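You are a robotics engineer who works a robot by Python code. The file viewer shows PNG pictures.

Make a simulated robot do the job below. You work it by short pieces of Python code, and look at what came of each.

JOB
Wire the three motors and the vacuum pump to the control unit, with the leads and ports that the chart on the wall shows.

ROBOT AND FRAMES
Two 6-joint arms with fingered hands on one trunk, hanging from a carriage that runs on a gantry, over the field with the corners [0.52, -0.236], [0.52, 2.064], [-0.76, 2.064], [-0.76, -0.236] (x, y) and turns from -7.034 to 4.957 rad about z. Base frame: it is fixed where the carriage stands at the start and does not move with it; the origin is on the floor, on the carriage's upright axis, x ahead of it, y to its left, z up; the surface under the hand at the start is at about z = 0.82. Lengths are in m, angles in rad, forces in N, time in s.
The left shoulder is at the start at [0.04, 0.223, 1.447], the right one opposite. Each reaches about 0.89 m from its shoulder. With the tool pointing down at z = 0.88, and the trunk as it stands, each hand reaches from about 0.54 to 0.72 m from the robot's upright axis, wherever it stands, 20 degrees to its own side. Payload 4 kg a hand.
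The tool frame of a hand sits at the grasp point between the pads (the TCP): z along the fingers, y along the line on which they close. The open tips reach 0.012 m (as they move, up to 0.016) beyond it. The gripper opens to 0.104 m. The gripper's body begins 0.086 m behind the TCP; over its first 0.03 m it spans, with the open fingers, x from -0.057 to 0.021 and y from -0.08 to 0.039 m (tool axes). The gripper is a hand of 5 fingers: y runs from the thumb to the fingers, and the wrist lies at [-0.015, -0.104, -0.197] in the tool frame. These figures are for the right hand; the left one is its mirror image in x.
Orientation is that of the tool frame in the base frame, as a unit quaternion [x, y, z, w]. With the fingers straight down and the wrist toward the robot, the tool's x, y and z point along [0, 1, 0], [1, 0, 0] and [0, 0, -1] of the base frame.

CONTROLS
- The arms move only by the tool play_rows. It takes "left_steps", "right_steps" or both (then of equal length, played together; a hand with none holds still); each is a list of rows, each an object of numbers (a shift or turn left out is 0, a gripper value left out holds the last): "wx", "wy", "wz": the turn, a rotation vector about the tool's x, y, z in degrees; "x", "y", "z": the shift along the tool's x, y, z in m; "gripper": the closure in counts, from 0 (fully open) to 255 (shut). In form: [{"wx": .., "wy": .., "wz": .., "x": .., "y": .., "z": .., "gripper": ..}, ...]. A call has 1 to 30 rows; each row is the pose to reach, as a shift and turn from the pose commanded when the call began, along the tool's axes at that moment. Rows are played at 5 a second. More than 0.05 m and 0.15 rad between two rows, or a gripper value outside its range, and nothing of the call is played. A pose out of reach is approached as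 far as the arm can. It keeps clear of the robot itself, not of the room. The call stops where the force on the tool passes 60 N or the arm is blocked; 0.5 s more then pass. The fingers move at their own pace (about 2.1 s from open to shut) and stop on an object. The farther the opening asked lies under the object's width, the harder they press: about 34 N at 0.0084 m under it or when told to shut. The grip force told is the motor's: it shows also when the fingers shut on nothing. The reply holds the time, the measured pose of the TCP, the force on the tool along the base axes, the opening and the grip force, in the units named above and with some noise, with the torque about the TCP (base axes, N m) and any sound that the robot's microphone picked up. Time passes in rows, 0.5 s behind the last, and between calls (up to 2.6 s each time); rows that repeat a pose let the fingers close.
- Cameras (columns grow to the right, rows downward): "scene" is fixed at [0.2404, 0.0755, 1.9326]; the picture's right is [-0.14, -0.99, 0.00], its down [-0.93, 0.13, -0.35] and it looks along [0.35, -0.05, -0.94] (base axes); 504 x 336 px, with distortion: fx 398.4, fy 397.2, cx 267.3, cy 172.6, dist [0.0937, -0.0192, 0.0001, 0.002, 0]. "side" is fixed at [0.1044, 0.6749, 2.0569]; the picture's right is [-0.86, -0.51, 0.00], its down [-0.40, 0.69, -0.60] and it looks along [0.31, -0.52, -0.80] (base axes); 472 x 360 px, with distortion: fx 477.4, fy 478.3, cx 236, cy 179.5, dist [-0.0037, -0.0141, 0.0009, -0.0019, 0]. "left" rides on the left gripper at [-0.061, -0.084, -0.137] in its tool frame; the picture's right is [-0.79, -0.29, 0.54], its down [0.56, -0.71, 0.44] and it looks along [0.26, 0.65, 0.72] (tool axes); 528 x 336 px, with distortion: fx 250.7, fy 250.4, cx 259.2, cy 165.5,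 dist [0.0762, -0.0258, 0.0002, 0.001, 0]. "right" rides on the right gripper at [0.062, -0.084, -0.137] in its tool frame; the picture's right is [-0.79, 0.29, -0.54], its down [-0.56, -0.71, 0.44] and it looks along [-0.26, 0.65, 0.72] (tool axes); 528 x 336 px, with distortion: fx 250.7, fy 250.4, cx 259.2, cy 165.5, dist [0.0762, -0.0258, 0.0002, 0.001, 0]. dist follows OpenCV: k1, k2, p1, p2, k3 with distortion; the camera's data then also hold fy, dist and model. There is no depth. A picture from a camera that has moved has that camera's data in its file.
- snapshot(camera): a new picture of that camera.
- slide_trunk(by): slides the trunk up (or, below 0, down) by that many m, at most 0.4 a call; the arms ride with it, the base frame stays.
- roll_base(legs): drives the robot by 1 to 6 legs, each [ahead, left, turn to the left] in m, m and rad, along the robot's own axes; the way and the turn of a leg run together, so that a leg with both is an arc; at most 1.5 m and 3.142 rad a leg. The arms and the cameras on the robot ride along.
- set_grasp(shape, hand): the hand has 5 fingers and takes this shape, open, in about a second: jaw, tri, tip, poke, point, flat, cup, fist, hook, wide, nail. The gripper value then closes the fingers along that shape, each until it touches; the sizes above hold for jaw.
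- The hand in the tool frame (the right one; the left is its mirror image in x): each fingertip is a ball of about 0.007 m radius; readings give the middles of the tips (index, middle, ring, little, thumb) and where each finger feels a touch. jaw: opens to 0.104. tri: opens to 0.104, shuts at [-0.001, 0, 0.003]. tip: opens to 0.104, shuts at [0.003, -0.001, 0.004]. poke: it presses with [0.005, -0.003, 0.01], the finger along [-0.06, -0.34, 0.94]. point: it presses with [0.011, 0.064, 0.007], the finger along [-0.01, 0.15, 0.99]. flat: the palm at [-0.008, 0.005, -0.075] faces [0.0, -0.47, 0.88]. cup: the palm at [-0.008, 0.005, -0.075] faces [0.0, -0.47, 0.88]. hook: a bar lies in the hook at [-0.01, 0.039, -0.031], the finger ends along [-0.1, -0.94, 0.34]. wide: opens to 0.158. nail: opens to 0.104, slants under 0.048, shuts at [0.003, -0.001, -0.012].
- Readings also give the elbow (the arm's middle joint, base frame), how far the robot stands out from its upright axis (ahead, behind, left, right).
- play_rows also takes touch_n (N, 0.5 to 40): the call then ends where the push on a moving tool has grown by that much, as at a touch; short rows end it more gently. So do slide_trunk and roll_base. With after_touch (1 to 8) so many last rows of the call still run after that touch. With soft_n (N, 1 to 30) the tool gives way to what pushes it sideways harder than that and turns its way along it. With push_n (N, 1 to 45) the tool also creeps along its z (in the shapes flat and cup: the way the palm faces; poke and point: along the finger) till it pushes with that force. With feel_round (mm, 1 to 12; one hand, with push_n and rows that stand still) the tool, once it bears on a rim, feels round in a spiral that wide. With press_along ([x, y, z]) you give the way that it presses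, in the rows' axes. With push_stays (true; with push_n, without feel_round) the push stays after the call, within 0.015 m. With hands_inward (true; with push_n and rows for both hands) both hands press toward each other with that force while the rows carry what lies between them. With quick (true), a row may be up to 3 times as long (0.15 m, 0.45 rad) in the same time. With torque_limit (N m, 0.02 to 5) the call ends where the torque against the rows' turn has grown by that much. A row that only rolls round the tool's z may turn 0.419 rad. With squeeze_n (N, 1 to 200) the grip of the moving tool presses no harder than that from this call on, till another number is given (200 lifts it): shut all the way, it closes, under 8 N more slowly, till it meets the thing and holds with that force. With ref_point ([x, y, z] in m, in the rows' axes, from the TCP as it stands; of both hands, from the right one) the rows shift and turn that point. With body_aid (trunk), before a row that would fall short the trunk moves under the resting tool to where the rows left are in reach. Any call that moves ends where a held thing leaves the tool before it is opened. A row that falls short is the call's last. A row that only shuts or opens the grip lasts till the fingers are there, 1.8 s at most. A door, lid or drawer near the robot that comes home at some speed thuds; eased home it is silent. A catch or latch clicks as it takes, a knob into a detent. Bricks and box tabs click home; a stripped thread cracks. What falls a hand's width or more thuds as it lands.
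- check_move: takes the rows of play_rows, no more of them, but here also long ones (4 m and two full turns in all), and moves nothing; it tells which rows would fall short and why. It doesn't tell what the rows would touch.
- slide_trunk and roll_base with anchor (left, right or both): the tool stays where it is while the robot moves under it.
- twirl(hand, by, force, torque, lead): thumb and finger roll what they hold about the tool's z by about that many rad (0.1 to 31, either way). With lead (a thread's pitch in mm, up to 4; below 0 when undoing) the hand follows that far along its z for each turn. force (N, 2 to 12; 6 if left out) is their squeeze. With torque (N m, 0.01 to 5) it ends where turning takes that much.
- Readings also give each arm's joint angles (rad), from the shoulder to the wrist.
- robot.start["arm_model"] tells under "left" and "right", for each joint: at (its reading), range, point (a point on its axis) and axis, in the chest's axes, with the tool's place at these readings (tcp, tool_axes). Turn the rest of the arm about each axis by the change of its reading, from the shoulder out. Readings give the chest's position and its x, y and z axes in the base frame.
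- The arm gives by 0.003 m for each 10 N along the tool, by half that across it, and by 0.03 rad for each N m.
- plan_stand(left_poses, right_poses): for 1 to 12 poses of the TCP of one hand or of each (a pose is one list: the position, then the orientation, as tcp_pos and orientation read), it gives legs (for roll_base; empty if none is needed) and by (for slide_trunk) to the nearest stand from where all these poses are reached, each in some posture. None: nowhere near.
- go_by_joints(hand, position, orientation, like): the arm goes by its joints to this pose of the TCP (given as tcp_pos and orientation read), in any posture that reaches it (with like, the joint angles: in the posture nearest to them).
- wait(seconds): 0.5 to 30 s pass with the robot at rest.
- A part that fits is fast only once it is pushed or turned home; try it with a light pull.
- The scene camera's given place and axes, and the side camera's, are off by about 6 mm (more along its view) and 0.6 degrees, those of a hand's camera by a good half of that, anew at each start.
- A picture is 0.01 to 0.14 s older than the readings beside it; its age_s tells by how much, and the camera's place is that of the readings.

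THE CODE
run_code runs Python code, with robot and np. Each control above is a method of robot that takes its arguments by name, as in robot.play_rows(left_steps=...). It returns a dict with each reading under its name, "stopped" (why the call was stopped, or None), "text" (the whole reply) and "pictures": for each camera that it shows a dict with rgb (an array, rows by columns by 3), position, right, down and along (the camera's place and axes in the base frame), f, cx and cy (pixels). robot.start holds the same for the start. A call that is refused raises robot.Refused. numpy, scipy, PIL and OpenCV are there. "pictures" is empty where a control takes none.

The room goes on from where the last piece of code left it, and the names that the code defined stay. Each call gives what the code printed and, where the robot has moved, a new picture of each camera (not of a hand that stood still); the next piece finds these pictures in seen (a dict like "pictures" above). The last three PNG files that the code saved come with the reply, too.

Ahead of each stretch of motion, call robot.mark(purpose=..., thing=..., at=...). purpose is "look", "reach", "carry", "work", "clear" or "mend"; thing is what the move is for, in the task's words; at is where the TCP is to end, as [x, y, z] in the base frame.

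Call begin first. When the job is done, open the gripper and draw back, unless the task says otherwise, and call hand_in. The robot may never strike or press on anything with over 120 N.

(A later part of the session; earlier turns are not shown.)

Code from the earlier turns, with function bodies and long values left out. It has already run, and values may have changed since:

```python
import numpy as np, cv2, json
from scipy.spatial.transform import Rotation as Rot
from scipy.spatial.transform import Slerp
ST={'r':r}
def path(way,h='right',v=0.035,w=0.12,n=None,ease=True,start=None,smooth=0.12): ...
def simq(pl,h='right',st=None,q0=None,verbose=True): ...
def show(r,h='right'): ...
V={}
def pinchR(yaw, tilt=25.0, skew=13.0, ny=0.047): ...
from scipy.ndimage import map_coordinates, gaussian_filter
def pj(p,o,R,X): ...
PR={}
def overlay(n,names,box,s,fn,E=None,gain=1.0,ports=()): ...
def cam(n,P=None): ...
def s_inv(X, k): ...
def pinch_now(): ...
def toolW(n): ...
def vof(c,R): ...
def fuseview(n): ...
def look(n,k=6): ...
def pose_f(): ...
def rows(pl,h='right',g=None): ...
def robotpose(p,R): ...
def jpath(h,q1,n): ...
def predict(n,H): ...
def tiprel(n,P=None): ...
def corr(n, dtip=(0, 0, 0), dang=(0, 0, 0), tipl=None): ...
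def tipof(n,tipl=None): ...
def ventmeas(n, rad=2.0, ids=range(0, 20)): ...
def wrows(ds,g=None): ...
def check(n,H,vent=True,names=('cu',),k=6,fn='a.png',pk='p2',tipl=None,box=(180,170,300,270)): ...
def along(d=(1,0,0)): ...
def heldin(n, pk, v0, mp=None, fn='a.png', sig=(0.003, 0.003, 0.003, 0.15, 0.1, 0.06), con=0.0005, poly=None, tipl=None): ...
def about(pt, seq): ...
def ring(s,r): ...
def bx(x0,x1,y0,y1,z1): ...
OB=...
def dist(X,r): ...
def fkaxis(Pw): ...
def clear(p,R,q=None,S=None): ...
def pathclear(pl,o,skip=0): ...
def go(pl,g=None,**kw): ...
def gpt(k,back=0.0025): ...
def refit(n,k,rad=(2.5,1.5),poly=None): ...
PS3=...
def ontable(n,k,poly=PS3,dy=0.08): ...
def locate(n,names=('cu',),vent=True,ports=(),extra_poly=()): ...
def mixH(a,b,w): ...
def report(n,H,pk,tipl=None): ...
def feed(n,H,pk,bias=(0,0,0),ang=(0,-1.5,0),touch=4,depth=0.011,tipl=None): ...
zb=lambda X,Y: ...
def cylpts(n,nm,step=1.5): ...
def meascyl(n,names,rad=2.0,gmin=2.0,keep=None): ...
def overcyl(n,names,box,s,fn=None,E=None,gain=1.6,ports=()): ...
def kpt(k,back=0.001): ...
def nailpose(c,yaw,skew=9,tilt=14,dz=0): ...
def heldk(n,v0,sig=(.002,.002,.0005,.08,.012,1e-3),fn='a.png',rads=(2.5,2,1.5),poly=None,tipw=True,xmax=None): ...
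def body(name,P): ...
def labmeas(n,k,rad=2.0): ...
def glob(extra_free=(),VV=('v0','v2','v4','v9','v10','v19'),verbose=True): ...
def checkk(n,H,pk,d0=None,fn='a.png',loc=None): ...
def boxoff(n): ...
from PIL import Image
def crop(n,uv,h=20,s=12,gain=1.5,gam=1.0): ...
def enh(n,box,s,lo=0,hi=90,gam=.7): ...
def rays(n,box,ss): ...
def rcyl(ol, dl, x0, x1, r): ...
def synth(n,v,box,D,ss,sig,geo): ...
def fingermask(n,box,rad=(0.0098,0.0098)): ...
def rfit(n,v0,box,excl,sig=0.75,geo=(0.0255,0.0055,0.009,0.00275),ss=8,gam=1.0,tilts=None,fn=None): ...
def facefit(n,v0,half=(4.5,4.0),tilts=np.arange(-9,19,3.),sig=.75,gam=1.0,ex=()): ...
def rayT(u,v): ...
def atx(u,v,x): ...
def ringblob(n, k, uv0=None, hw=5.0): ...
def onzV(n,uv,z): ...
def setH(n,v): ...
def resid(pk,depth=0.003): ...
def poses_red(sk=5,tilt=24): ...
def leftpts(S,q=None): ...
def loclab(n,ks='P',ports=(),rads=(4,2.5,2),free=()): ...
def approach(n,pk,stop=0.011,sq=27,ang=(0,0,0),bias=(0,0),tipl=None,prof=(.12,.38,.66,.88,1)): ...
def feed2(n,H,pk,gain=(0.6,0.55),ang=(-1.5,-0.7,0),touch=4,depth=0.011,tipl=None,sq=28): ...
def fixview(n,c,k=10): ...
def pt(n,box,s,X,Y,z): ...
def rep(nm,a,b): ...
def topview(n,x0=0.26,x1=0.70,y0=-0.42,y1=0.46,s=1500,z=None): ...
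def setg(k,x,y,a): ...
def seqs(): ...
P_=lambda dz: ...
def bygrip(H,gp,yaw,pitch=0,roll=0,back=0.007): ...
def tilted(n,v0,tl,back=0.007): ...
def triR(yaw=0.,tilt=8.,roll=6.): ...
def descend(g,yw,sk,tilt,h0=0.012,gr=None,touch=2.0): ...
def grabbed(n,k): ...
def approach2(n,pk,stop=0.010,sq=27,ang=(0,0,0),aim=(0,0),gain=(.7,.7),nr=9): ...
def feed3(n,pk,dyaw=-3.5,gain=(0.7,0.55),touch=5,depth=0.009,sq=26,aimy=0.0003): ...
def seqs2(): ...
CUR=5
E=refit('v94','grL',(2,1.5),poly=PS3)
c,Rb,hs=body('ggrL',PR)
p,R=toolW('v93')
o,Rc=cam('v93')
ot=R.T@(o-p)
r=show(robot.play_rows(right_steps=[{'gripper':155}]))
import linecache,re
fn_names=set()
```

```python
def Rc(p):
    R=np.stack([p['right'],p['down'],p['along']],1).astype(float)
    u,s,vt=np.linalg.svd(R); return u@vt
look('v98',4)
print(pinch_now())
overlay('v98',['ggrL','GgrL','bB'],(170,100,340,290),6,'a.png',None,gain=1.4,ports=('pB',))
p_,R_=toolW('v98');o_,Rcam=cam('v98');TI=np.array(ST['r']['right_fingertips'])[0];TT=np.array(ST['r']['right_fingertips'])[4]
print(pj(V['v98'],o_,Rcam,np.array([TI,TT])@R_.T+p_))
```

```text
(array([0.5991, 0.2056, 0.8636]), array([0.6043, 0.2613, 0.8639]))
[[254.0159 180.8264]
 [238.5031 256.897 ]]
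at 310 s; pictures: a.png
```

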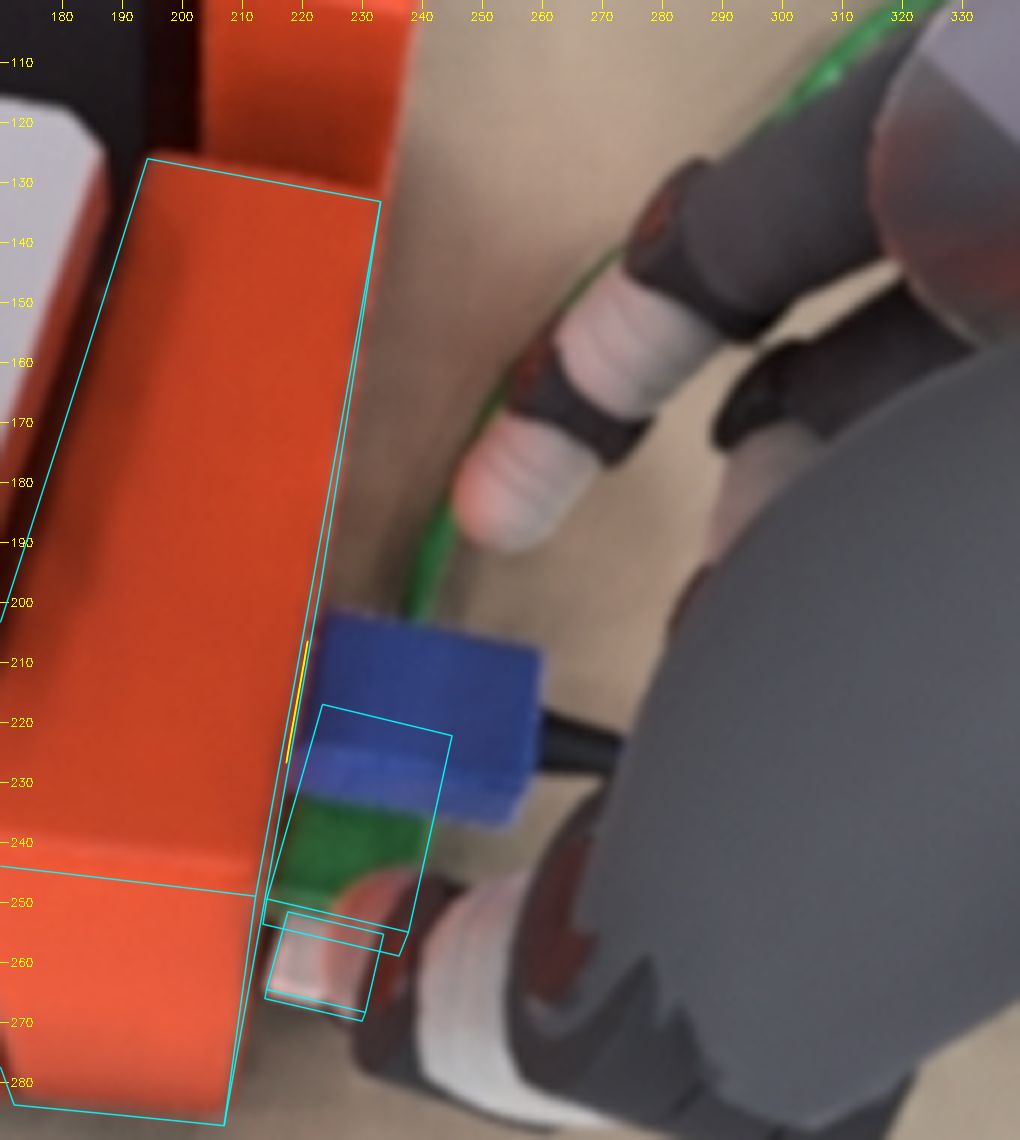

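```python
ot=R_.T@(o_-p_)
J=[]
for uv,x in[((254.5,181),.0082),((267,167),.009),((286,142),.010),((332,128),.012)]:
    X=onzV('v98',uv,0.8);dt=R_.T@(X-o_);J.append(ot+dt*(x-ot[0])/dt[0]);print(uv,J[-1].round(4),[(ot+dt*(x+e-ot[0])/dt[0]).round(4) for e in(-.001,.001)])
RX=lambda a:Rot.from_euler('x',a,degrees=True).as_matrix()
IDXP=np.array([TI,[0.009,0.034,-0.009],[0.010,0.042,-0.028],[0.012,0.033,-0.06]]);IDXR=np.array([.007,.0075,.008,.013])
THP=np.array([TT,[0,-0.037,-0.018],[0,-0.043,-0.045],[0,-0.036,-0.07]]);THR=np.array([.009,.012,.017,.017])
def dens(P,r,n=6):
    t=np.linspace(0,len(P)-1,n*(len(P)-1)+1);return np.stack([np.interp(t,range(len(P)),P[:,k]) for k in range(3)],1),np.interp(t,range(len(P)),r)
def boxd(X,r,a,b): return (np.linalg.norm(np.maximum(0,np.maximum(np.array(a)-X,X-np.array(b))),axis=1)-r).min()
BLUE=([0.594,0.228,0.8545],[0.621,0.246,0.865]);BCAB=([0.53,0.234,0.84],[0.594,0.241,0.863])
def chk2(p,R):
    o={}
    for nm,(P,r) in dict(i=dens(IDXP,IDXR),t=dens(THP,THR)).items():
        X=P@R.T+p+[0.0002,0.0016,0];o[nm]=[round(1e3*boxd(X,r,*b),1) for b in(BLUE,BCAB,OB['B'],OB['E'])]
    return o
ipose=lambda X,R:(s_inv(X,CUR)-R@TI,R)
for yaw,roll in[(15,15),(15,22),(30,12),(30,18),(30,24),(45,15),(45,22)]:
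    R=RX(roll)@pinchR(yaw,24,11);p,R=ipose([0.6095,0.229,0.8385],R)
    print(yaw,roll,chk2(p,R),'thumb',(p+R@TT).round(3),{k:(v[0],float(v[1])) for k,v in clear(p,R).items()},'lowest fold',(np.array([[x,.035,-.032] for x in(-.01,-.03,-.047)])@R.T+p)[:,2].round(3))
    simq(path([(p,R)],start=pose_f()))
```

```text
(254.5, 181) [0.0082 0.0269 0.0027] [array([0.0072, 0.0291, 0.0054]), array([ 0.0092,  0.0248, -0.    ])]
(267, 167) [ 0.009   0.0318 -0.0123] [array([ 0.008 ,  0.0341, -0.0098]), array([ 0.01  ,  0.0294, -0.0148])]
(286, 142) [ 0.01    0.044  -0.0306] [array([ 0.009 ,  0.0466, -0.0284]), array([ 0.011 ,  0.0414, -0.0328])]
(332, 128) [ 0.012   0.0152 -0.0779] [array([ 0.011 ,  0.0173, -0.0766]), array([ 0.013 ,  0.013 , -0.0791])]
15 15 {'i': [np.float64(3.5), np.float64(9.2), np.float64(3.0), np.float64(31.7)], 't': [np.float64(26.3), np.float64(31.3), np.float64(16.8), np.float64(93.4)]} thumb [0.596 0.28  0.852] {'wrist': ('B', 0.099), 'cam': ('Bm', 0.096), 'thumb': ('B', 0.021), 'fing': ('B', 0.012)} lowest fold [0.86  0.851 0.845]
right 6 rows; max err 0.0000 min margin 0.56 end q [ 0.06  0.28  1.49 -0.13 -1.23  1.93] joints min y 0.273 max x 0.540 min z 0.994 elbow [0.18 0.3  1.05] wrist [0.5  0.29 1.04]
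15 22 {'i': [np.float64(4.9), np.float64(9.3), np.float64(3.0), np.float64(28.1)], 't': [np.float64(23.2), np.float64(28.4), np.float64(16.1), np.float64(85.5)]} thumb [0.596 0.278 0.858] {'wrist': ('B', 0.103), 'cam': ('Bs', 0.097), 'thumb': ('B', 0.021), 'fing': ('B', 0.012)} lowest fold [0.857 0.849 0.843]
right 7 rows; max err 0.0000 min margin 0.56 end q [ 0.04  0.35  1.52  0.05 -1.23  1.94] joints min y 0.254 max x 0.540 min z 0.999 elbow [0.18 0.28 1.06] wrist [0.5  0.27 1.05]
30 12 {'i': [np.float64(3.4), np.float64(9.4), np.float64(3.0), np.float64(28.3)], 't': [np.float64(24.5), np.float64(24.6), np.float64(28.7), np.float64(92.8)]} thumb [0.582 0.275 0.848] {'wrist': ('B', 0.109), 'cam': ('B', 0.107), 'thumb': ('B', 0.034), 'fing': ('B', 0.01)} lowest fold [0.859 0.85  0.842]
right 8 rows; max err 0.0000 min margin 0.56 end q [-0.03  0.34  1.53 -0.07 -1.05  1.73] joints min y 0.255 max x 0.539 min z 0.986 elbow [0.15 0.28 1.06] wrist [0.47 0.27 1.03]
30 18 {'i': [np.float64(4.7), np.float64(9.4), np.float64(3.0), np.float64(24.7)], 't': [np.float64(22.9), np.float64(22.9), np.float64(28.5), np.float64(86.9)]} thumb [0.582 0.274 0.853] {'wrist': ('B', 0.111), 'cam': ('Bm', 0.109), 'thumb': ('B', 0.034), 'fing': ('B', 0.01)} lowest fold [0.856 0.847 0.839]
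right 8 rows; max err 0.0000 min margin 0.56 end q [-0.05  0.39  1.56  0.09 -1.03  1.74] joints min y 0.239 max x 0.539 min z 0.988 elbow [0.15 0.26 1.06] wrist [0.47 0.25 1.03]
30 24 {'i': [np.float64(5.7), np.float64(9.4), np.float64(3.0), np.float64(21.5)], 't': [np.float64(20.7), np.float64(20.9), np.float64(28.3), np.float64(81.1)]} thumb [0.582 0.272 0.858] {'wrist': ('B', 0.112), 'cam': ('Bm', 0.112), 'thumb': ('B', 0.034), 'fing': ('B', 0.01)} lowest fold [0.854 0.844 0.835]
right 9 rows; max err 0.0000 min margin 0.56 end q [-0.06  0.45  1.56  0.25 -1.01  1.74] joints min y 0.224 max x 0.539 min z 0.988 elbow [0.15 0.24 1.07] wrist [0.47 0.23 1.04]
45 15 {'i': [np.float64(4.2), np.float64(9.4), np.float64(2.2), np.float64(20.5)], 't': [np.float64(23.6), np.float64(11.5), np.float64(39.9), np.float64(84.7)]} thumb [0.57  0.266 0.849] {'wrist': ('B', 0.117), 'cam': ('B', 0.117), 'thumb': ('B', 0.045), 'fing': ('B', 0.007)} lowest fold [0.856 0.846 0.837]
right 10 rows; max err 0.0000 min margin 0.57 end q [-0.11  0.46  1.56  0.22 -0.85  1.49] joints min y 0.217 max x 0.539 min z 0.979 elbow [0.14 0.24 1.07] wrist [0.45 0.22 1.02]
45 22 {'i': [np.float64(5.5), np.float64(9.4), np.float64(2.2), np.float64(16.5)], 't': [np.float64(22.1), np.float64(9.9), np.float64(39.9), np.float64(79.1)]} thumb [0.57  0.265 0.853] {'wrist': ('B', 0.116), 'cam': ('B', 0.12), 'thumb': ('B', 0.045), 'fing': ('B', 0.007)} lowest fold [0.852 0.841 0.831]
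right 10 rows; max err 0.0000 min margin 0.57 end q [-0.12  0.52  1.55  0.41 -0.81  1.47] joints min y 0.199 max x 0.539 min z 0.977 elbow [0.14 0.22 1.08] wrist [0.45 0.2  1.02]
at 310 s; pictures: none, as the robot has not moved
```

```python
RD=RX(14)@pinchR(30,23,11)
p0,R0=pose_f();sl=Slerp([0,1],Rot.from_matrix([R0,RD]));Ri=lambda t:sl(t).as_matrix()
W=[([0.600,0.208,0.8625],.05),([0.602,0.210,0.859],.18),([0.604,0.2125,0.855],.35),([0.606,0.215,0.851],.53),([0.6075,0.218,0.8475],.70),([0.6085,0.2215,0.845],.85),([0.609,0.225,0.8435],.95),([0.6092,0.228,0.8425],1)]
pl=[ipose(X,Ri(t)) for X,t in W]
for p,R in pl: print(p.round(4),{k:[float(a) for a in v] for k,v in chk2(p,R).items()})
o=simq(pl);pathclear(pl,o);print(np.degrees(Rot.from_matrix(R0.T@RD).magnitude()))
```

```text
[0.597  0.2354 0.8647] {'i': [13.0, 19.6, 12.5, 32.2], 't': [8.9, 15.8, 7.0, 85.3]}
[0.5967 0.237  0.862 ] {'i': [11.0, 18.3, 10.5, 30.5], 't': [10.9, 16.9, 9.4, 87.7]}
[0.5958 0.2387 0.859 ] {'i': [8.5, 16.7, 8.5, 28.1], 't': [12.9, 18.1, 13.1, 90.4]}
[0.5948 0.24   0.856 ] {'i': [6.4, 15.4, 6.5, 25.6], 't': [14.1, 19.1, 17.0, 92.5]}
[0.5937 0.2415 0.8533] {'i': [5.2, 13.9, 5.0, 24.2], 't': [15.7, 20.3, 21.0, 90.9]}
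[0.5924 0.2435 0.8515] {'i': [4.2, 12.1, 4.0, 24.1], 't': [17.9, 21.3, 24.7, 89.6]}
[0.5915 0.2458 0.8504] {'i': [2.9, 10.5, 3.5, 25.0], 't': [20.5, 22.5, 27.3, 89.5]}
[0.591  0.2482 0.8496] {'i': [1.6, 9.3, 3.3, 26.2], 't': [22.9, 24.2, 28.8, 90.4]}
right 8 rows; max err 0.0000 min margin 0.56 end q [-0.03  0.36  1.56 -0.   -1.08  1.72] joints min y 0.249 max x 0.540 min z 0.992 elbow [0.16 0.27 1.06] wrist [0.47 0.26 1.04]
clearance {'wrist': ('B', 0.097), 'cam': ('Bm', 0.096), 'thumb': ('B', 0.012), 'fing': ('B', 0.01), 'fore': ('wedge', 0.094)}
36.88047995736803
at 310 s; pictures: none, as the robot has not moved
```

```python
W=W[:6]+[([0.6088,0.2238,0.8438],.96),([0.609,0.225,0.8432],1)]
pl=[ipose(X,Ri(t)) for X,t in W]
robot.mark(purpose='reach',thing='green lead plug (fingertip on its top)',at=[float(a) for a in ipose([0.6092,0.2285,0.8385],RD)[0]])
r=go(pl,touch_n=2.5)
look('v99',4)
p_,R_=toolW('v99');TIn=np.array(ST['r']['right_fingertips'])[0];print('index',p_+R_@TIn)
overlay('v99',['ggrL','GgrL','bB'],(170,100,340,290),6,'a.png',None,gain=1.6,ports=('pB',))
```

```text
right 8 rows; max err 0.0000 min margin 0.56 end q [-0.03  0.37  1.56  0.   -1.08  1.72] joints min y 0.246 max x 0.540 min z 0.993 elbow [0.16 0.27 1.06] wrist [0.47 0.26 1.04]
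clearance {'wrist': ('B', 0.097), 'cam': ('Bm', 0.096), 'thumb': ('B', 0.012), 'fing': ('B', 0.01), 'fore': ('wedge', 0.094)}
t 312.1 stopped: None | pos [0.5891, 0.2443, 0.8509] q [0.951, 0.142, 0.21, -0.176] F [0.6, -0.1, 0.3] M [0.02, 0.01, 0.01] w 0.0433 grip 0.0
    right_fingertips: [[0.0082, 0.0277, 0.0038], [-0.0096, -0.0037, -0.0469], [-0.0265, -0.0069, -0.0566], [-0.0419, -0.0091, -0.0628], [0.0004, -0.0283, 0.0028]]
    right_joint angles: [-0.038, 0.375, 0.0, 1.562, 0.009, -1.079, 1.723]
    right joints allow a turn about the tool's z of: [1.92, -1.047]
index [0.6077 0.2244 0.8434]
at 312 s; pictures: scene, right, side, a.png
```

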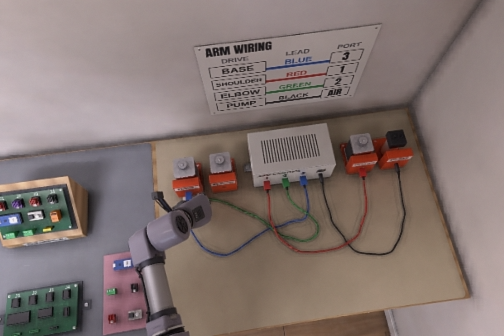

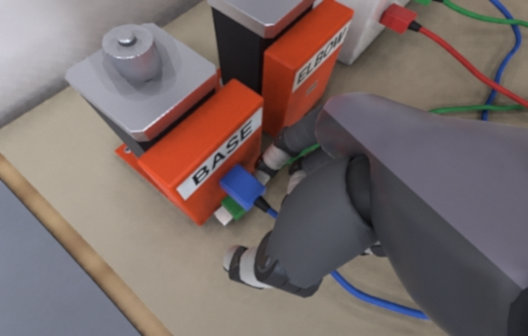

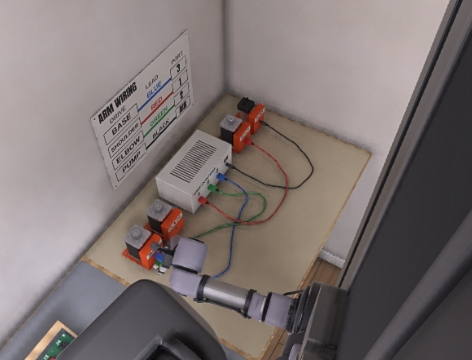

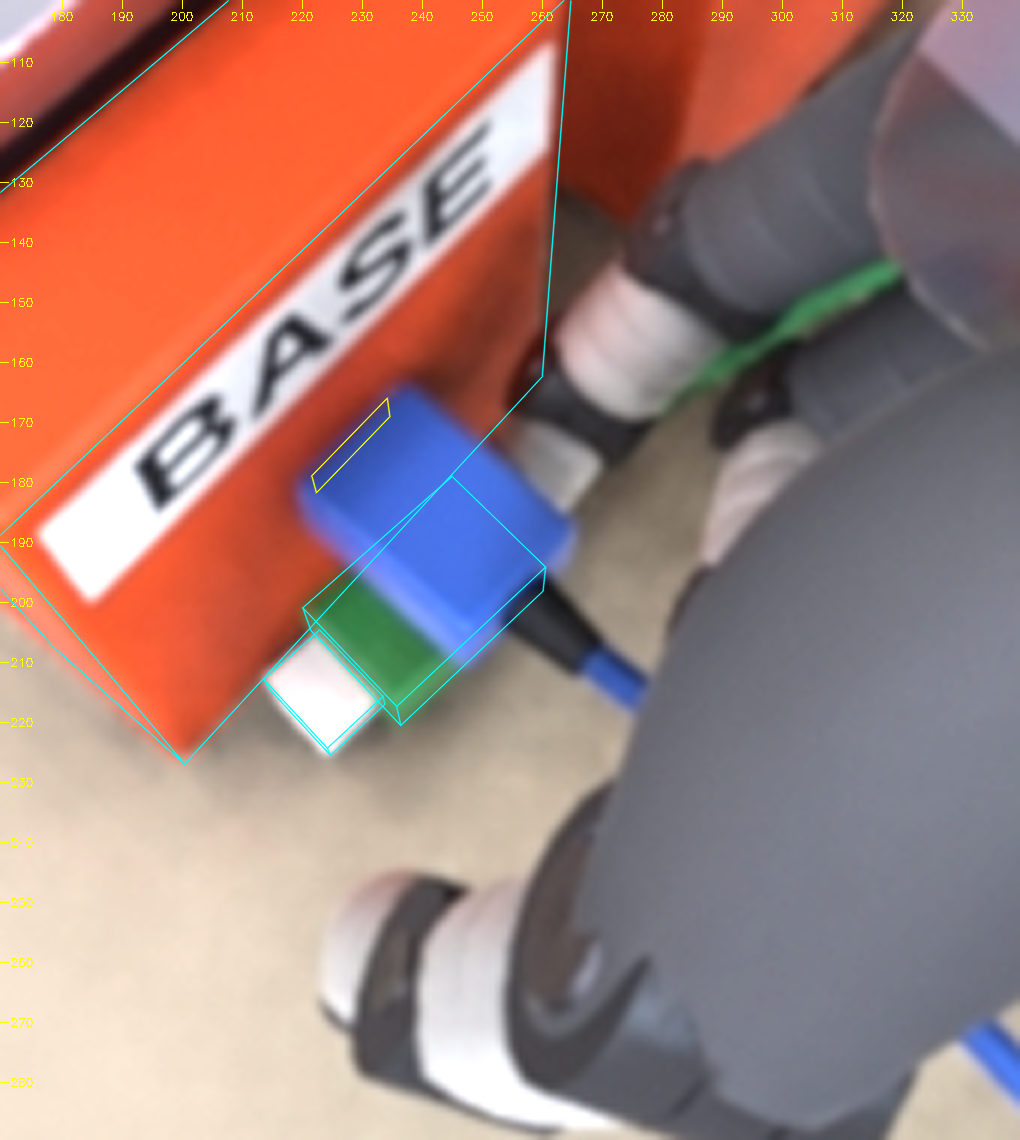

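```python
r=show(robot.play_rows(right_steps=wrows([(.0008,.0025,-.0012),(.0015,.0045,-.0028),(.0018,.0053,-.004),(.0018,.0053,-.005),(.0018,.0053,-.006),(.0018,.0053,-.007),(.0018,.0053,-.008)]),touch_n=1.8))
look('v100',3)
p_,R_=toolW('v100');TIn=np.array(ST['r']['right_fingertips'])[0];print('index',p_+R_@TIn)
if r.get('right_touch') and r['right_touch'][0]: print('touch',p_+R_@np.array(r['right_touch'][0]))
overlay('v100',['ggrL','GgrL','bB'],(170,100,340,290),6,'a.png',None,gain=1.6,ports=('pB',))
```

```text
t 313.5 stopped: stopped in row 5 (right hand): the force on the tool changed by as much as was asked; the commanded pose now lies on the row's line, as far along as the tool got | pos [0.5914, 0.2493, 0.8481] q [0.951, 0.14, 0.211, -0.174] F [0.6, -0.9, 1.0] M [-0.03, -0.05, 0.0] w 0.0405 grip 0.1
    right_fingertips: [[0.0084, 0.0268, 0.004], [-0.0096, -0.0037, -0.0469], [-0.0265, -0.0069, -0.0566], [-0.0419, -0.0091, -0.0628], [0.0004, -0.0283, 0.0028]]
    right_touch: [[0.0041, 0.028, 0.0124], -, -, -, -]
    right_joint angles: [-0.026, 0.356, 0.0, 1.546, -0.01, -1.075, 1.721]
    right joints allow a turn about the tool's z of: [1.92, -1.047]
    stopped in row 5 (right hand): the force on the tool changed by as much as was asked; the commanded pose now lies on the row's line, as far along as the tool got
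index [0.6101 0.2301 0.8409]
touch [0.6097 0.2315 0.8315]
at 313 s; pictures: scene, right, side, a.png
```

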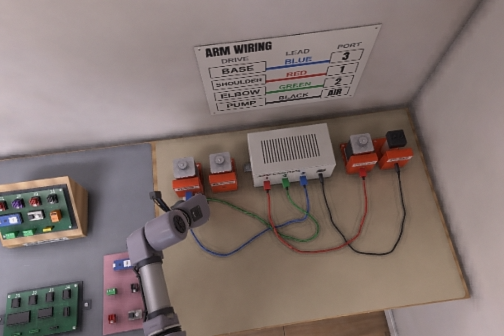

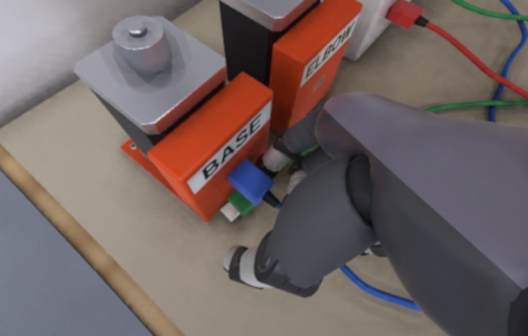

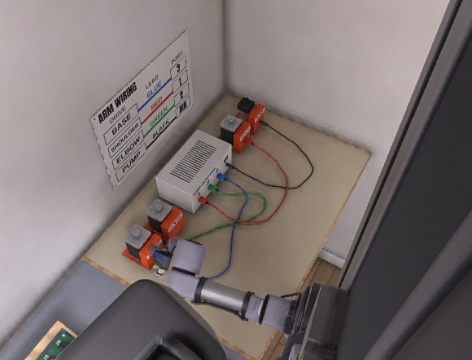

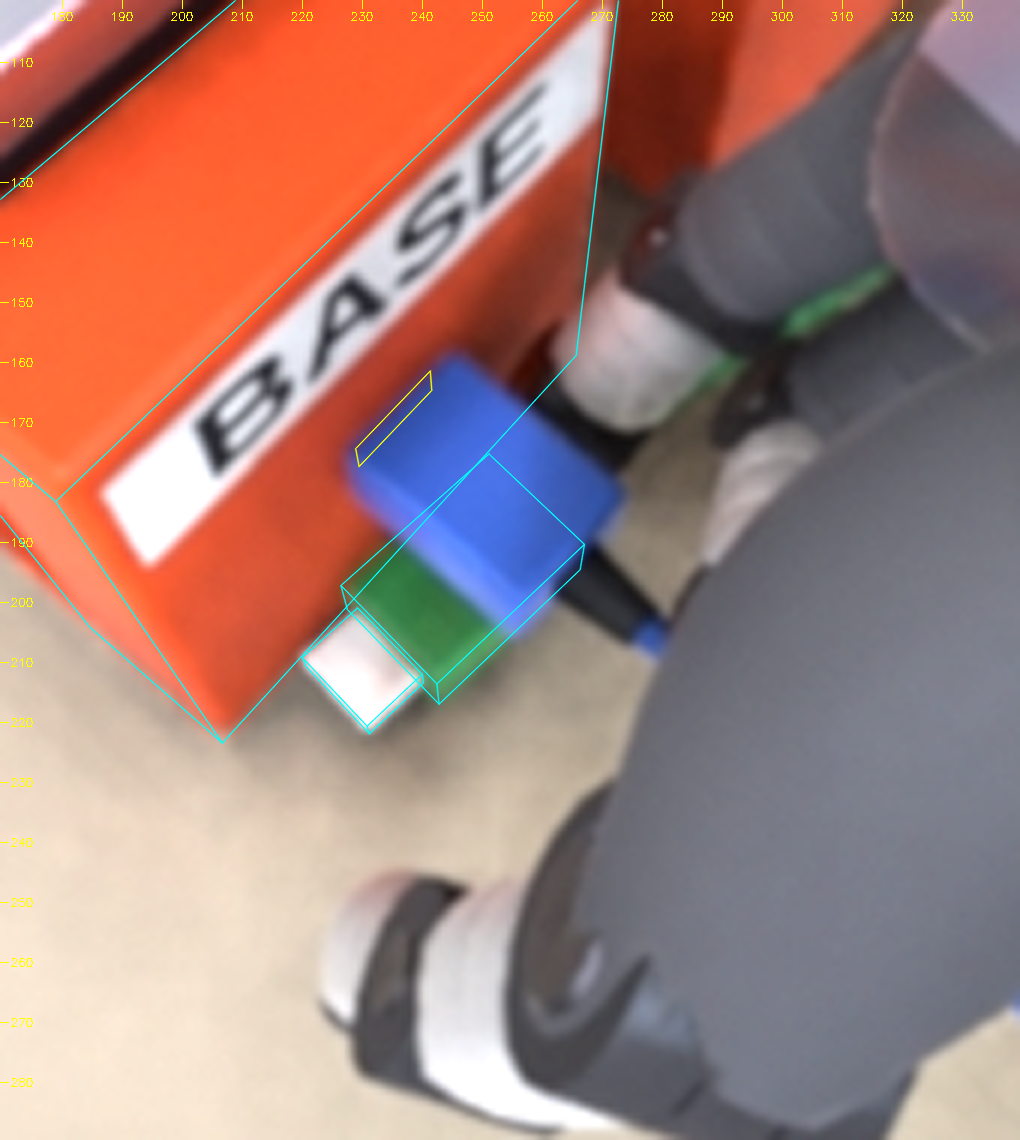

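```python
D=np.array([-0.064,-0.032,0]);sp=np.array([0,0.25,.6]+[1]*10+[.6,.25]);s=np.cumsum(sp)/sp.sum()
robot.mark(purpose='work',thing='slide the green plug away from the BASE face',at=[float(a) for a in pose_f()[0]+D])
r=show(robot.play_rows(right_steps=wrows([D*t for t in s]),push_n=2.5,press_along=along((0,0,-1))))
look('v101',4)
p_,R_=toolW('v101');TIn=np.array(ST['r']['right_fingertips'])[0];print('index',p_+R_@TIn)
if r.get('right_touch') and r['right_touch'][0]: print('touch',p_+R_@np.array(r['right_touch'][0]))
overlay('v101',['ggrL','GgrL','bB'],(130,90,340,290),5,'a.png',None,gain=1.2,ports=('pB',))
```

```text
t 316.7 stopped: None | pos [0.5273, 0.2188, 0.8388] q [0.951, 0.14, 0.211, -0.175] F [0.8, 0.7, 0.5] M [-0.01, -0.04, 0.03] w 0.0415 grip 0.0
    right_fingertips: [[0.0076, 0.0268, 0.0038], [-0.0096, -0.0037, -0.0469], [-0.0265, -0.0069, -0.0566], [-0.0419, -0.0091, -0.0628], [0.0004, -0.0283, 0.0028]]
    right_joint angles: [-0.253, 0.468, 0.0, 1.684, 0.042, -1.002, 1.831]
    right joints allow a turn about the tool's z of: [1.745, -0.873]
index [0.5451 0.1989 0.8316]
at 317 s; pictures: scene, right, side, a.png
```

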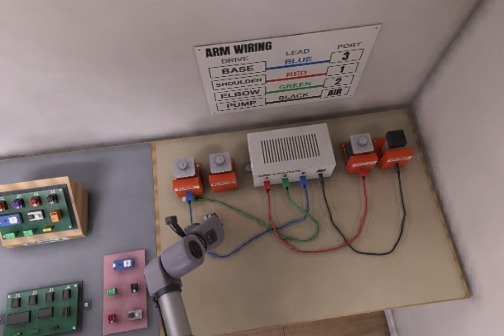

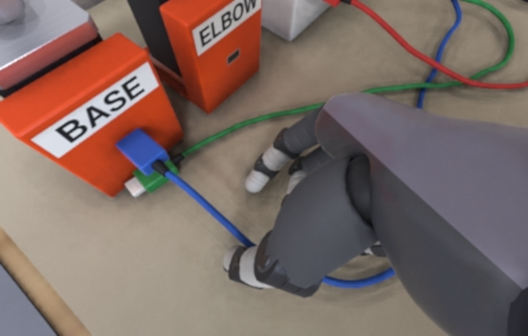

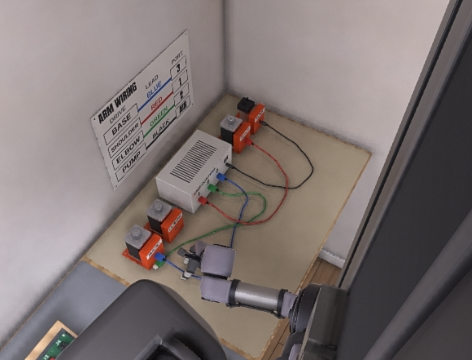

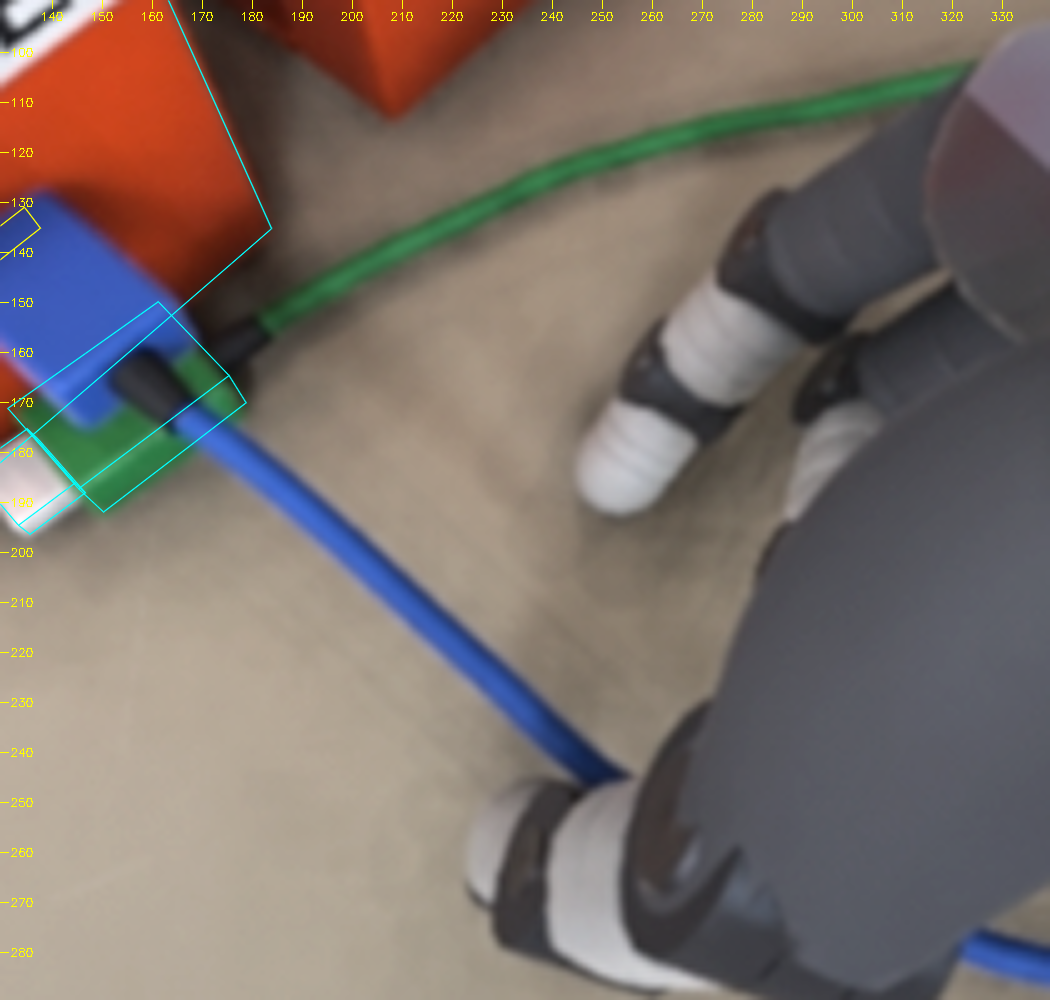

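```python
im=topview('v101',0.50,0.66,0.05,0.29,4500,z=0.8238);Image.fromarray(im).save('a.png')
def cabletrace(n,ys,xr=(0.50,0.625),z=0.8238):
    o,R=cam(n);out=[];f=V[n]['f32'];g=f[...,1]-f[...,0]
    for y in ys:
        xs=np.arange(xr[0],xr[1],0.0002);uv=pj(V[n],o,R,np.c_[xs,np.full_like(xs,y),np.full_like(xs,z)]);I=map_coordinates(g,[uv[:,1],uv[:,0]],order=1,mode='nearest')
        w=np.clip(I-0.5*I.max(),0,None);out.append((y,round(float((w*xs).sum()/max(w.sum(),1e-9)),4),round(float((w>0).sum()*.2),1),round(float(I.max()))))
    return out
for n in('v101','v93'): print(n,cabletrace(n,[.21,.2,.19,.18,.17,.16,.15,.14,.12,.10]))
for yaw,roll,X in[(30,6,[0.615,0.187,0.830]),(30,6,[0.612,0.172,0.830]),(35,6,[0.611,0.166,0.830]),(40,6,[0.6105,0.163,0.830]),(40,6,[0.609,0.158,0.830])]:
    R=RX(roll)@pinchR(yaw,23,11);p,R=ipose(X,R)
    print(yaw,roll,X,{k:[float(a) for a in v] for k,v in chk2(p,R).items()},'thumb',(p+R@TT).round(3),{k:(v[0],float(v[1])) for k,v in clear(p,R).items()},'fold',(np.array([[x,.035,-.032] for x in(-.01,-.03,-.047)])@R.T+p).round(3).tolist())
    simq(path([(p,R)],start=pose_f()))
```

```text
v101 [(0.21, 0.6054, 4.4, 35), (0.2, 0.6031, 4.4, 52), (0.19, 0.6001, 4.6, 56), (0.18, 0.5965, 4.6, 53), (0.17, 0.593, 4.2, 49), (0.16, 0.5891, 4.6, 51), (0.15, 0.5833, 4.8, 52), (0.14, 0.5776, 4.8, 52), (0.12, 0.5625, 5.2, 55), (0.1, 0.5503, 3.6, 34)]
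v93 [(0.21, 0.6074, 3.6, 34), (0.2, 0.6061, 3.8, 37), (0.19, 0.604, 4.0, 41), (0.18, 0.601, 4.0, 48), (0.17, 0.5981, 4.0, 44), (0.16, 0.5948, 4.2, 52), (0.15, 0.5898, 4.6, 52), (0.14, 0.5845, 4.8, 46), (0.12, 0.5711, 5.2, 41), (0.1, 0.5579, 5.6, 52)]
30 6 [0.615, 0.187, 0.83] {'i': [40.7, 45.4, 5.8, -0.0], 't': [3.1, -12.9, 22.7, 62.8]} thumb [0.588 0.234 0.835] {'wrist': ('B', 0.095), 'cam': ('B', 0.088), 'thumb': ('B', 0.028), 'fing': ('E', 0.004)} fold [[0.589, 0.164, 0.853], [0.571, 0.159, 0.845], [0.557, 0.155, 0.838]]
right 5 rows; max err 0.0000 min margin 0.77 end q [-0.    0.37  1.42 -0.13 -1.    1.72] joints min y 0.221 max x 0.505 min z 0.975 elbow [0.17 0.27 1.06] wrist [0.48 0.25 1.02]
30 6 [0.612, 0.172, 0.83] {'i': [54.1, 58.3, 21.0, 0.6], 't': [6.6, -3.1, 25.7, 51.6]} thumb [0.585 0.219 0.835] {'wrist': ('B', 0.097), 'cam': ('B', 0.089), 'thumb': ('B', 0.031), 'fing': ('E', 0.007)} fold [[0.586, 0.149, 0.853], [0.568, 0.144, 0.845], [0.554, 0.14, 0.838]]
right 5 rows; max err 0.0000 min margin 0.81 end q [-0.02  0.41  1.42 -0.1  -0.98  1.72] joints min y 0.214 max x 0.502 min z 0.975 elbow [0.16 0.26 1.07] wrist [0.48 0.23 1.02]
35 6 [0.611, 0.166, 0.83] {'i': [59.6, 63.8, 27.1, 1.6], 't': [15.3, 6.6, 30.9, 48.3]} thumb [0.579 0.211 0.835] {'wrist': ('B', 0.102), 'cam': ('B', 0.094), 'thumb': ('B', 0.036), 'fing': ('E', 0.007)} fold [[0.587, 0.141, 0.853], [0.57, 0.134, 0.845], [0.555, 0.129, 0.837]]
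right 5 rows; max err 0.0000 min margin 0.85 end q [-0.05  0.45  1.43 -0.02 -0.91  1.64] joints min y 0.198 max x 0.497 min z 0.974 elbow [0.16 0.24 1.07] wrist [0.47 0.21 1.02]
40 6 [0.6105, 0.163, 0.83] {'i': [62.4, 66.5, 30.1, 1.8], 't': [22.8, 13.7, 35.3, 47.6]} thumb [0.575 0.205 0.834] {'wrist': ('B', 0.106), 'cam': ('B', 0.098), 'thumb': ('B', 0.041), 'fing': ('E', 0.007)} fold [[0.588, 0.136, 0.853], [0.572, 0.128, 0.844], [0.558, 0.121, 0.837]]
right 5 rows; max err 0.0000 min margin 0.85 end q [-0.08  0.49  1.44  0.06 -0.85  1.56] joints min y 0.185 max x 0.492 min z 0.973 elbow [0.15 0.23 1.08] wrist [0.46 0.2  1.02]
40 6 [0.609, 0.158, 0.83] {'i': [67.1, 71.1, 35.3, 3.3], 't': [27.2, 18.7, 36.8, 45.9]} thumb [0.573 0.2   0.834] {'wrist': ('B', 0.107), 'cam': ('B', 0.099), 'thumb': ('B', 0.042), 'fing': ('E', 0.008)} fold [[0.586, 0.131, 0.853], [0.57, 0.123, 0.844], [0.557, 0.116, 0.837]]
right 5 rows; max err 0.0000 min margin 0.85 end q [-0.08  0.5   1.43  0.07 -0.84  1.56] joints min y 0.180 max x 0.491 min z 0.973 elbow [0.15 0.23 1.08] wrist [0.46 0.19 1.02]
at 317 s; pictures: a.png
```

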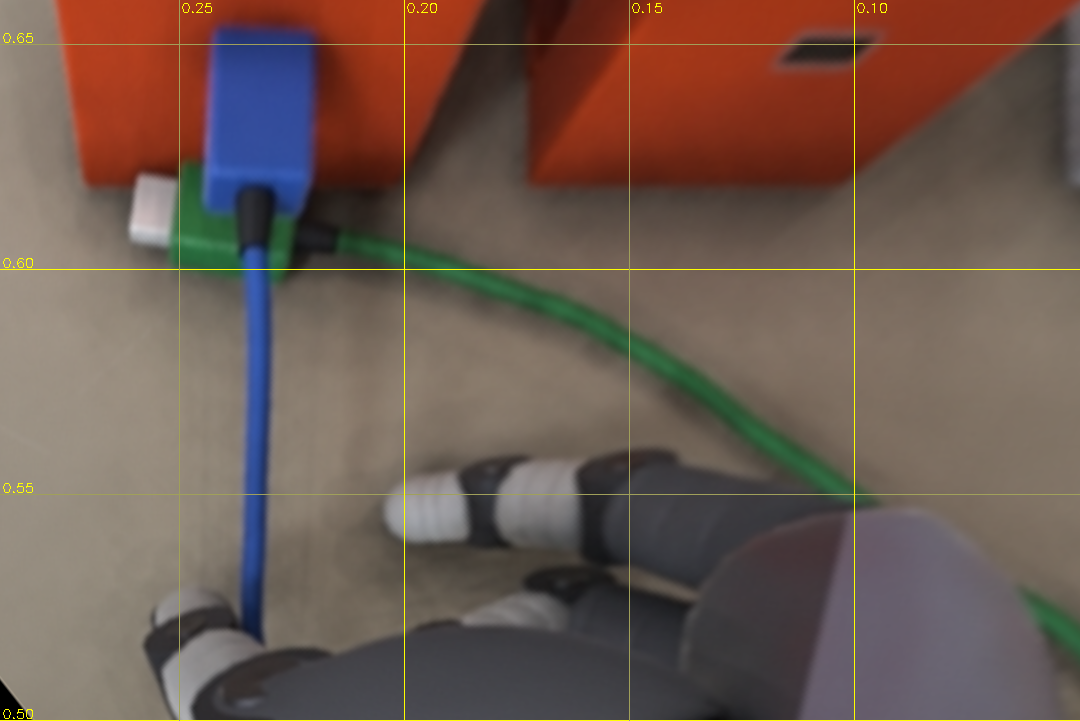

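```python
TI=np.array([0.0074,0.0226,0.0038]);TT=np.array([0,-0.023,0.003])
IDXP=np.array([TI,[0.0085,0.029,-0.011],[0.010,0.041,-0.029],[0.012,0.033,-0.06]]);THP=np.array([TT,[0,-0.033,-0.018],[0,-0.040,-0.045],[0,-0.035,-0.07]])
RH=RX(5)@pinchR(35,19,11)
p0,R0=pose_f();sl=Slerp([0,1],Rot.from_matrix([R0,RH]))
way=[(p0+[0.001,-0.001,0.018],R0),ipose([0.560,0.176,0.858],Ri(.4)),ipose([0.597,0.173,0.850],Ri(.9)),ipose([0.6088,0.175,0.840],RH)]
pl=path(way,v=0.016,w=0.06,start=(p0,R0),smooth=0.08)
for p,R in pl: print((p+R@TI).round(3),(p+R@TT).round(3),{k:[float(a) for a in v] for k,v in chk2(p,R).items()})
robot.mark(purpose='mend',thing='hook the green cable with a fingertip',at=[float(a) for a in ipose([0.6088,0.175,0.83],RH)[0]])
o=simq(pl);pathclear(pl,o)
rr=rows(pl)
for i,a in enumerate(rr): a['gripper']=155 if i<2 else 178
print(robot.check_move(right_steps=rr)['text'].split('\n')[0])
r=show(robot.play_rows(right_steps=rr))
look('v102',4)
p_,R_=toolW('v102');TIn=np.array(ST['r']['right_fingertips'])[0];print('index',p_+R_@TIn)
print(cabletrace('v102',[.21,.2,.19,.18,.17,.16,.15,.14,.12,.10]))
overlay('v102',['ggrL','GgrL','bB','bE'],(130,90,340,290),5,'a.png',None,gain=1.2,ports=('pB','pE'))
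```

```text
[0.543 0.201 0.837] [0.521 0.24  0.847] {'i': [52.0, 24.7, 68.8, 70.9], 't': [64.0, -0.3, 89.1, 111.9]}
[0.545 0.199 0.847] [0.522 0.238 0.857] {'i': [49.7, 26.2, 67.7, 69.6], 't': [62.5, -1.5, 88.0, 110.1]}
[0.55  0.19  0.853] [0.527 0.229 0.862] {'i': [49.7, 35.1, 62.6, 63.6], 't': [57.5, -5.2, 83.0, 100.9]}
[0.558 0.179 0.857] [0.534 0.218 0.864] {'i': [52.7, 46.5, 57.4, 55.3], 't': [51.3, 5.4, 76.2, 89.0]}
[0.569 0.174 0.856] [0.545 0.213 0.863] {'i': [51.2, 51.7, 48.6, 43.2], 't': [41.9, 10.2, 65.4, 77.1]}
[0.583 0.173 0.853] [0.558 0.211 0.859] {'i': [47.9, 52.8, 37.1, 28.6], 't': [29.8, 10.2, 52.2, 65.1]}
[0.596 0.172 0.849] [0.571 0.21  0.853] {'i': [47.7, 53.5, 27.3, 14.5], 't': [19.1, 9.4, 39.4, 54.4]}
[0.605 0.173 0.843] [0.579 0.211 0.847] {'i': [47.8, 53.6, 21.5, 5.7], 't': [12.9, 6.6, 31.2, 48.8]}
[0.609 0.173 0.84 ] [0.583 0.212 0.844] {'i': [47.9, 53.8, 19.3, 1.8], 't': [10.2, 5.4, 27.6, 46.8]}
right 9 rows; max err 0.0000 min margin 0.78 end q [-0.01  0.44  1.46 -0.05 -1.03  1.59] joints min y 0.201 max x 0.506 min z 0.987 elbow [0.17 0.25 1.07] wrist [0.48 0.23 1.03]
clearance {'wrist': ('B', 0.103), 'cam': ('Bm', 0.095), 'thumb': ('B', 0.035), 'fing': ('E', 0.004), 'fore': ('B', 0.13)}
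every row is in reach
t 319.0 stopped: None | pos [0.5895, 0.1881, 0.8439] q [0.96, 0.203, 0.164, -0.101] F [-3.5, 0.5, 1.2] M [0.01, 0.01, 0.08] w 0.0327 grip 0.1
    right_fingertips: [[0.0065, 0.0214, 0.0041], [-0.0093, -0.0041, -0.0471], [-0.025, -0.0069, -0.055], [-0.0419, -0.0091, -0.0628], [0.0005, -0.0256, 0.0034]]
    right_joint angles: [-0.019, 0.438, 0.0, 1.457, -0.044, -1.028, 1.587]
    right joints allow a turn about the tool's z of: [1.92, -1.047]
index [0.6061 0.1749 0.8385]
[(0.21, 0.5954, 4.8, 24), (0.2, 0.5902, 5.0, 23), (0.19, 0.5842, 6.4, 20), (0.18, 0.5796, 3.4, 29), (0.17, 0.5191, 20.2, 27), (0.16, 0.5351, 18.0, 3), (0.15, 0.536, 26.8, 2), (0.14, 0.5331, 29.4, 2), (0.12, 0.5444, 26.2, 2), (0.1, 0.5843, 11.8, 1)]
at 319 s; pictures: scene, right, side, a.png
```

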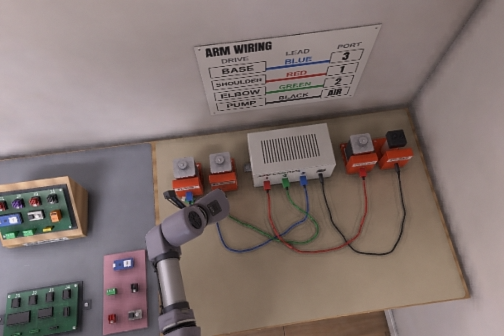

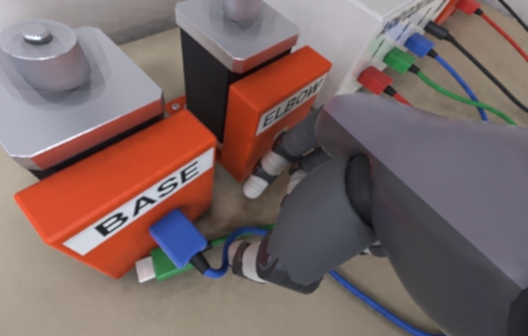

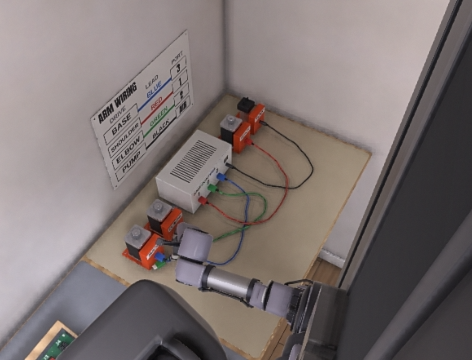

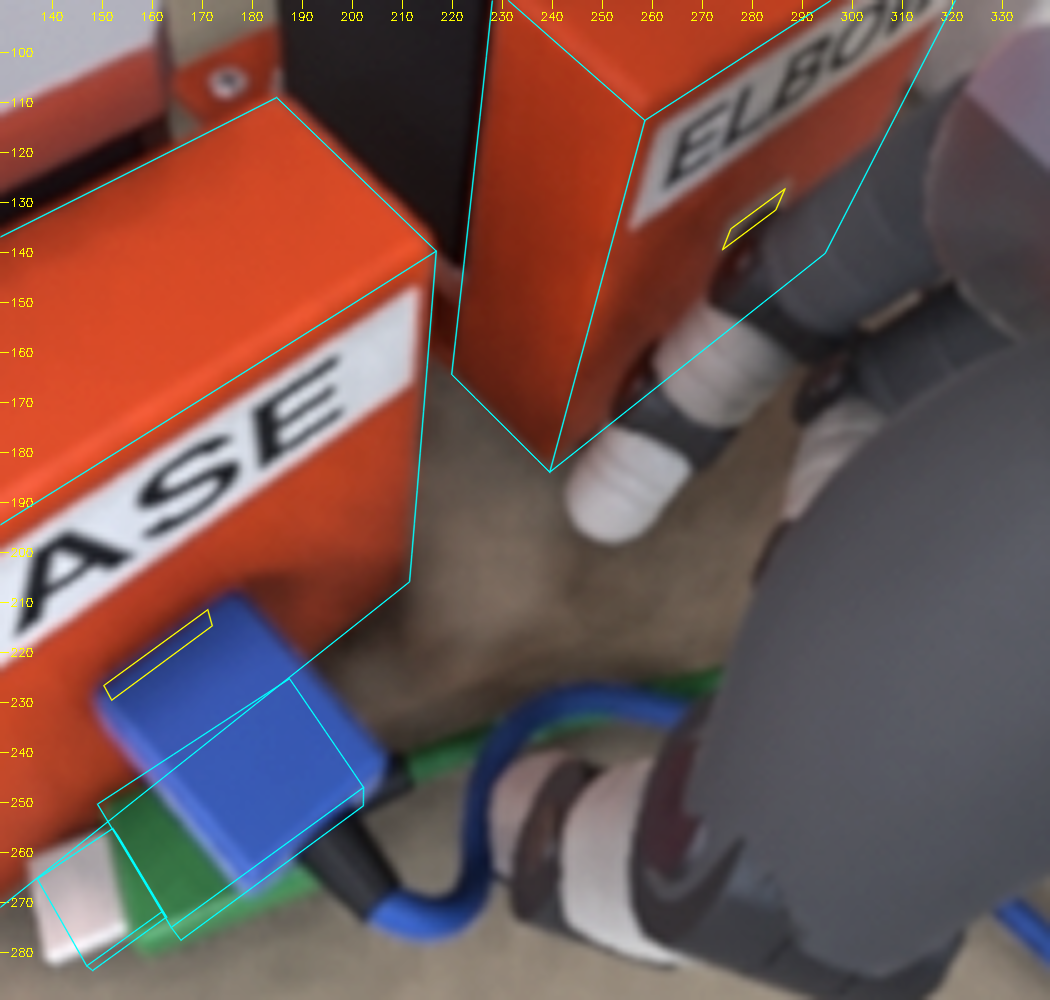

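```python
fixview('sc7','scene',5);fixview('sd4','side',5)
im=topview('sc7',0.38,0.70,-0.15,0.33,2400);Image.fromarray(im).save('a.png')
im=V['sd4']['rgb'][170:300,110:290];Image.fromarray(cv2.resize(im,None,fx=6,fy=6,interpolation=cv2.INTER_CUBIC)).save('b.png')
Image.fromarray(cv2.resize(V['v102']['rgb'],None,fx=2.4,fy=2.4,interpolation=cv2.INTER_CUBIC)).save('c.png')
print(pinch_now())
```

```text
(array([0.6053, 0.1723, 0.8397]), array([0.58  , 0.2121, 0.8442]))
at 319 s; pictures: a.png, b.png, c.png
```

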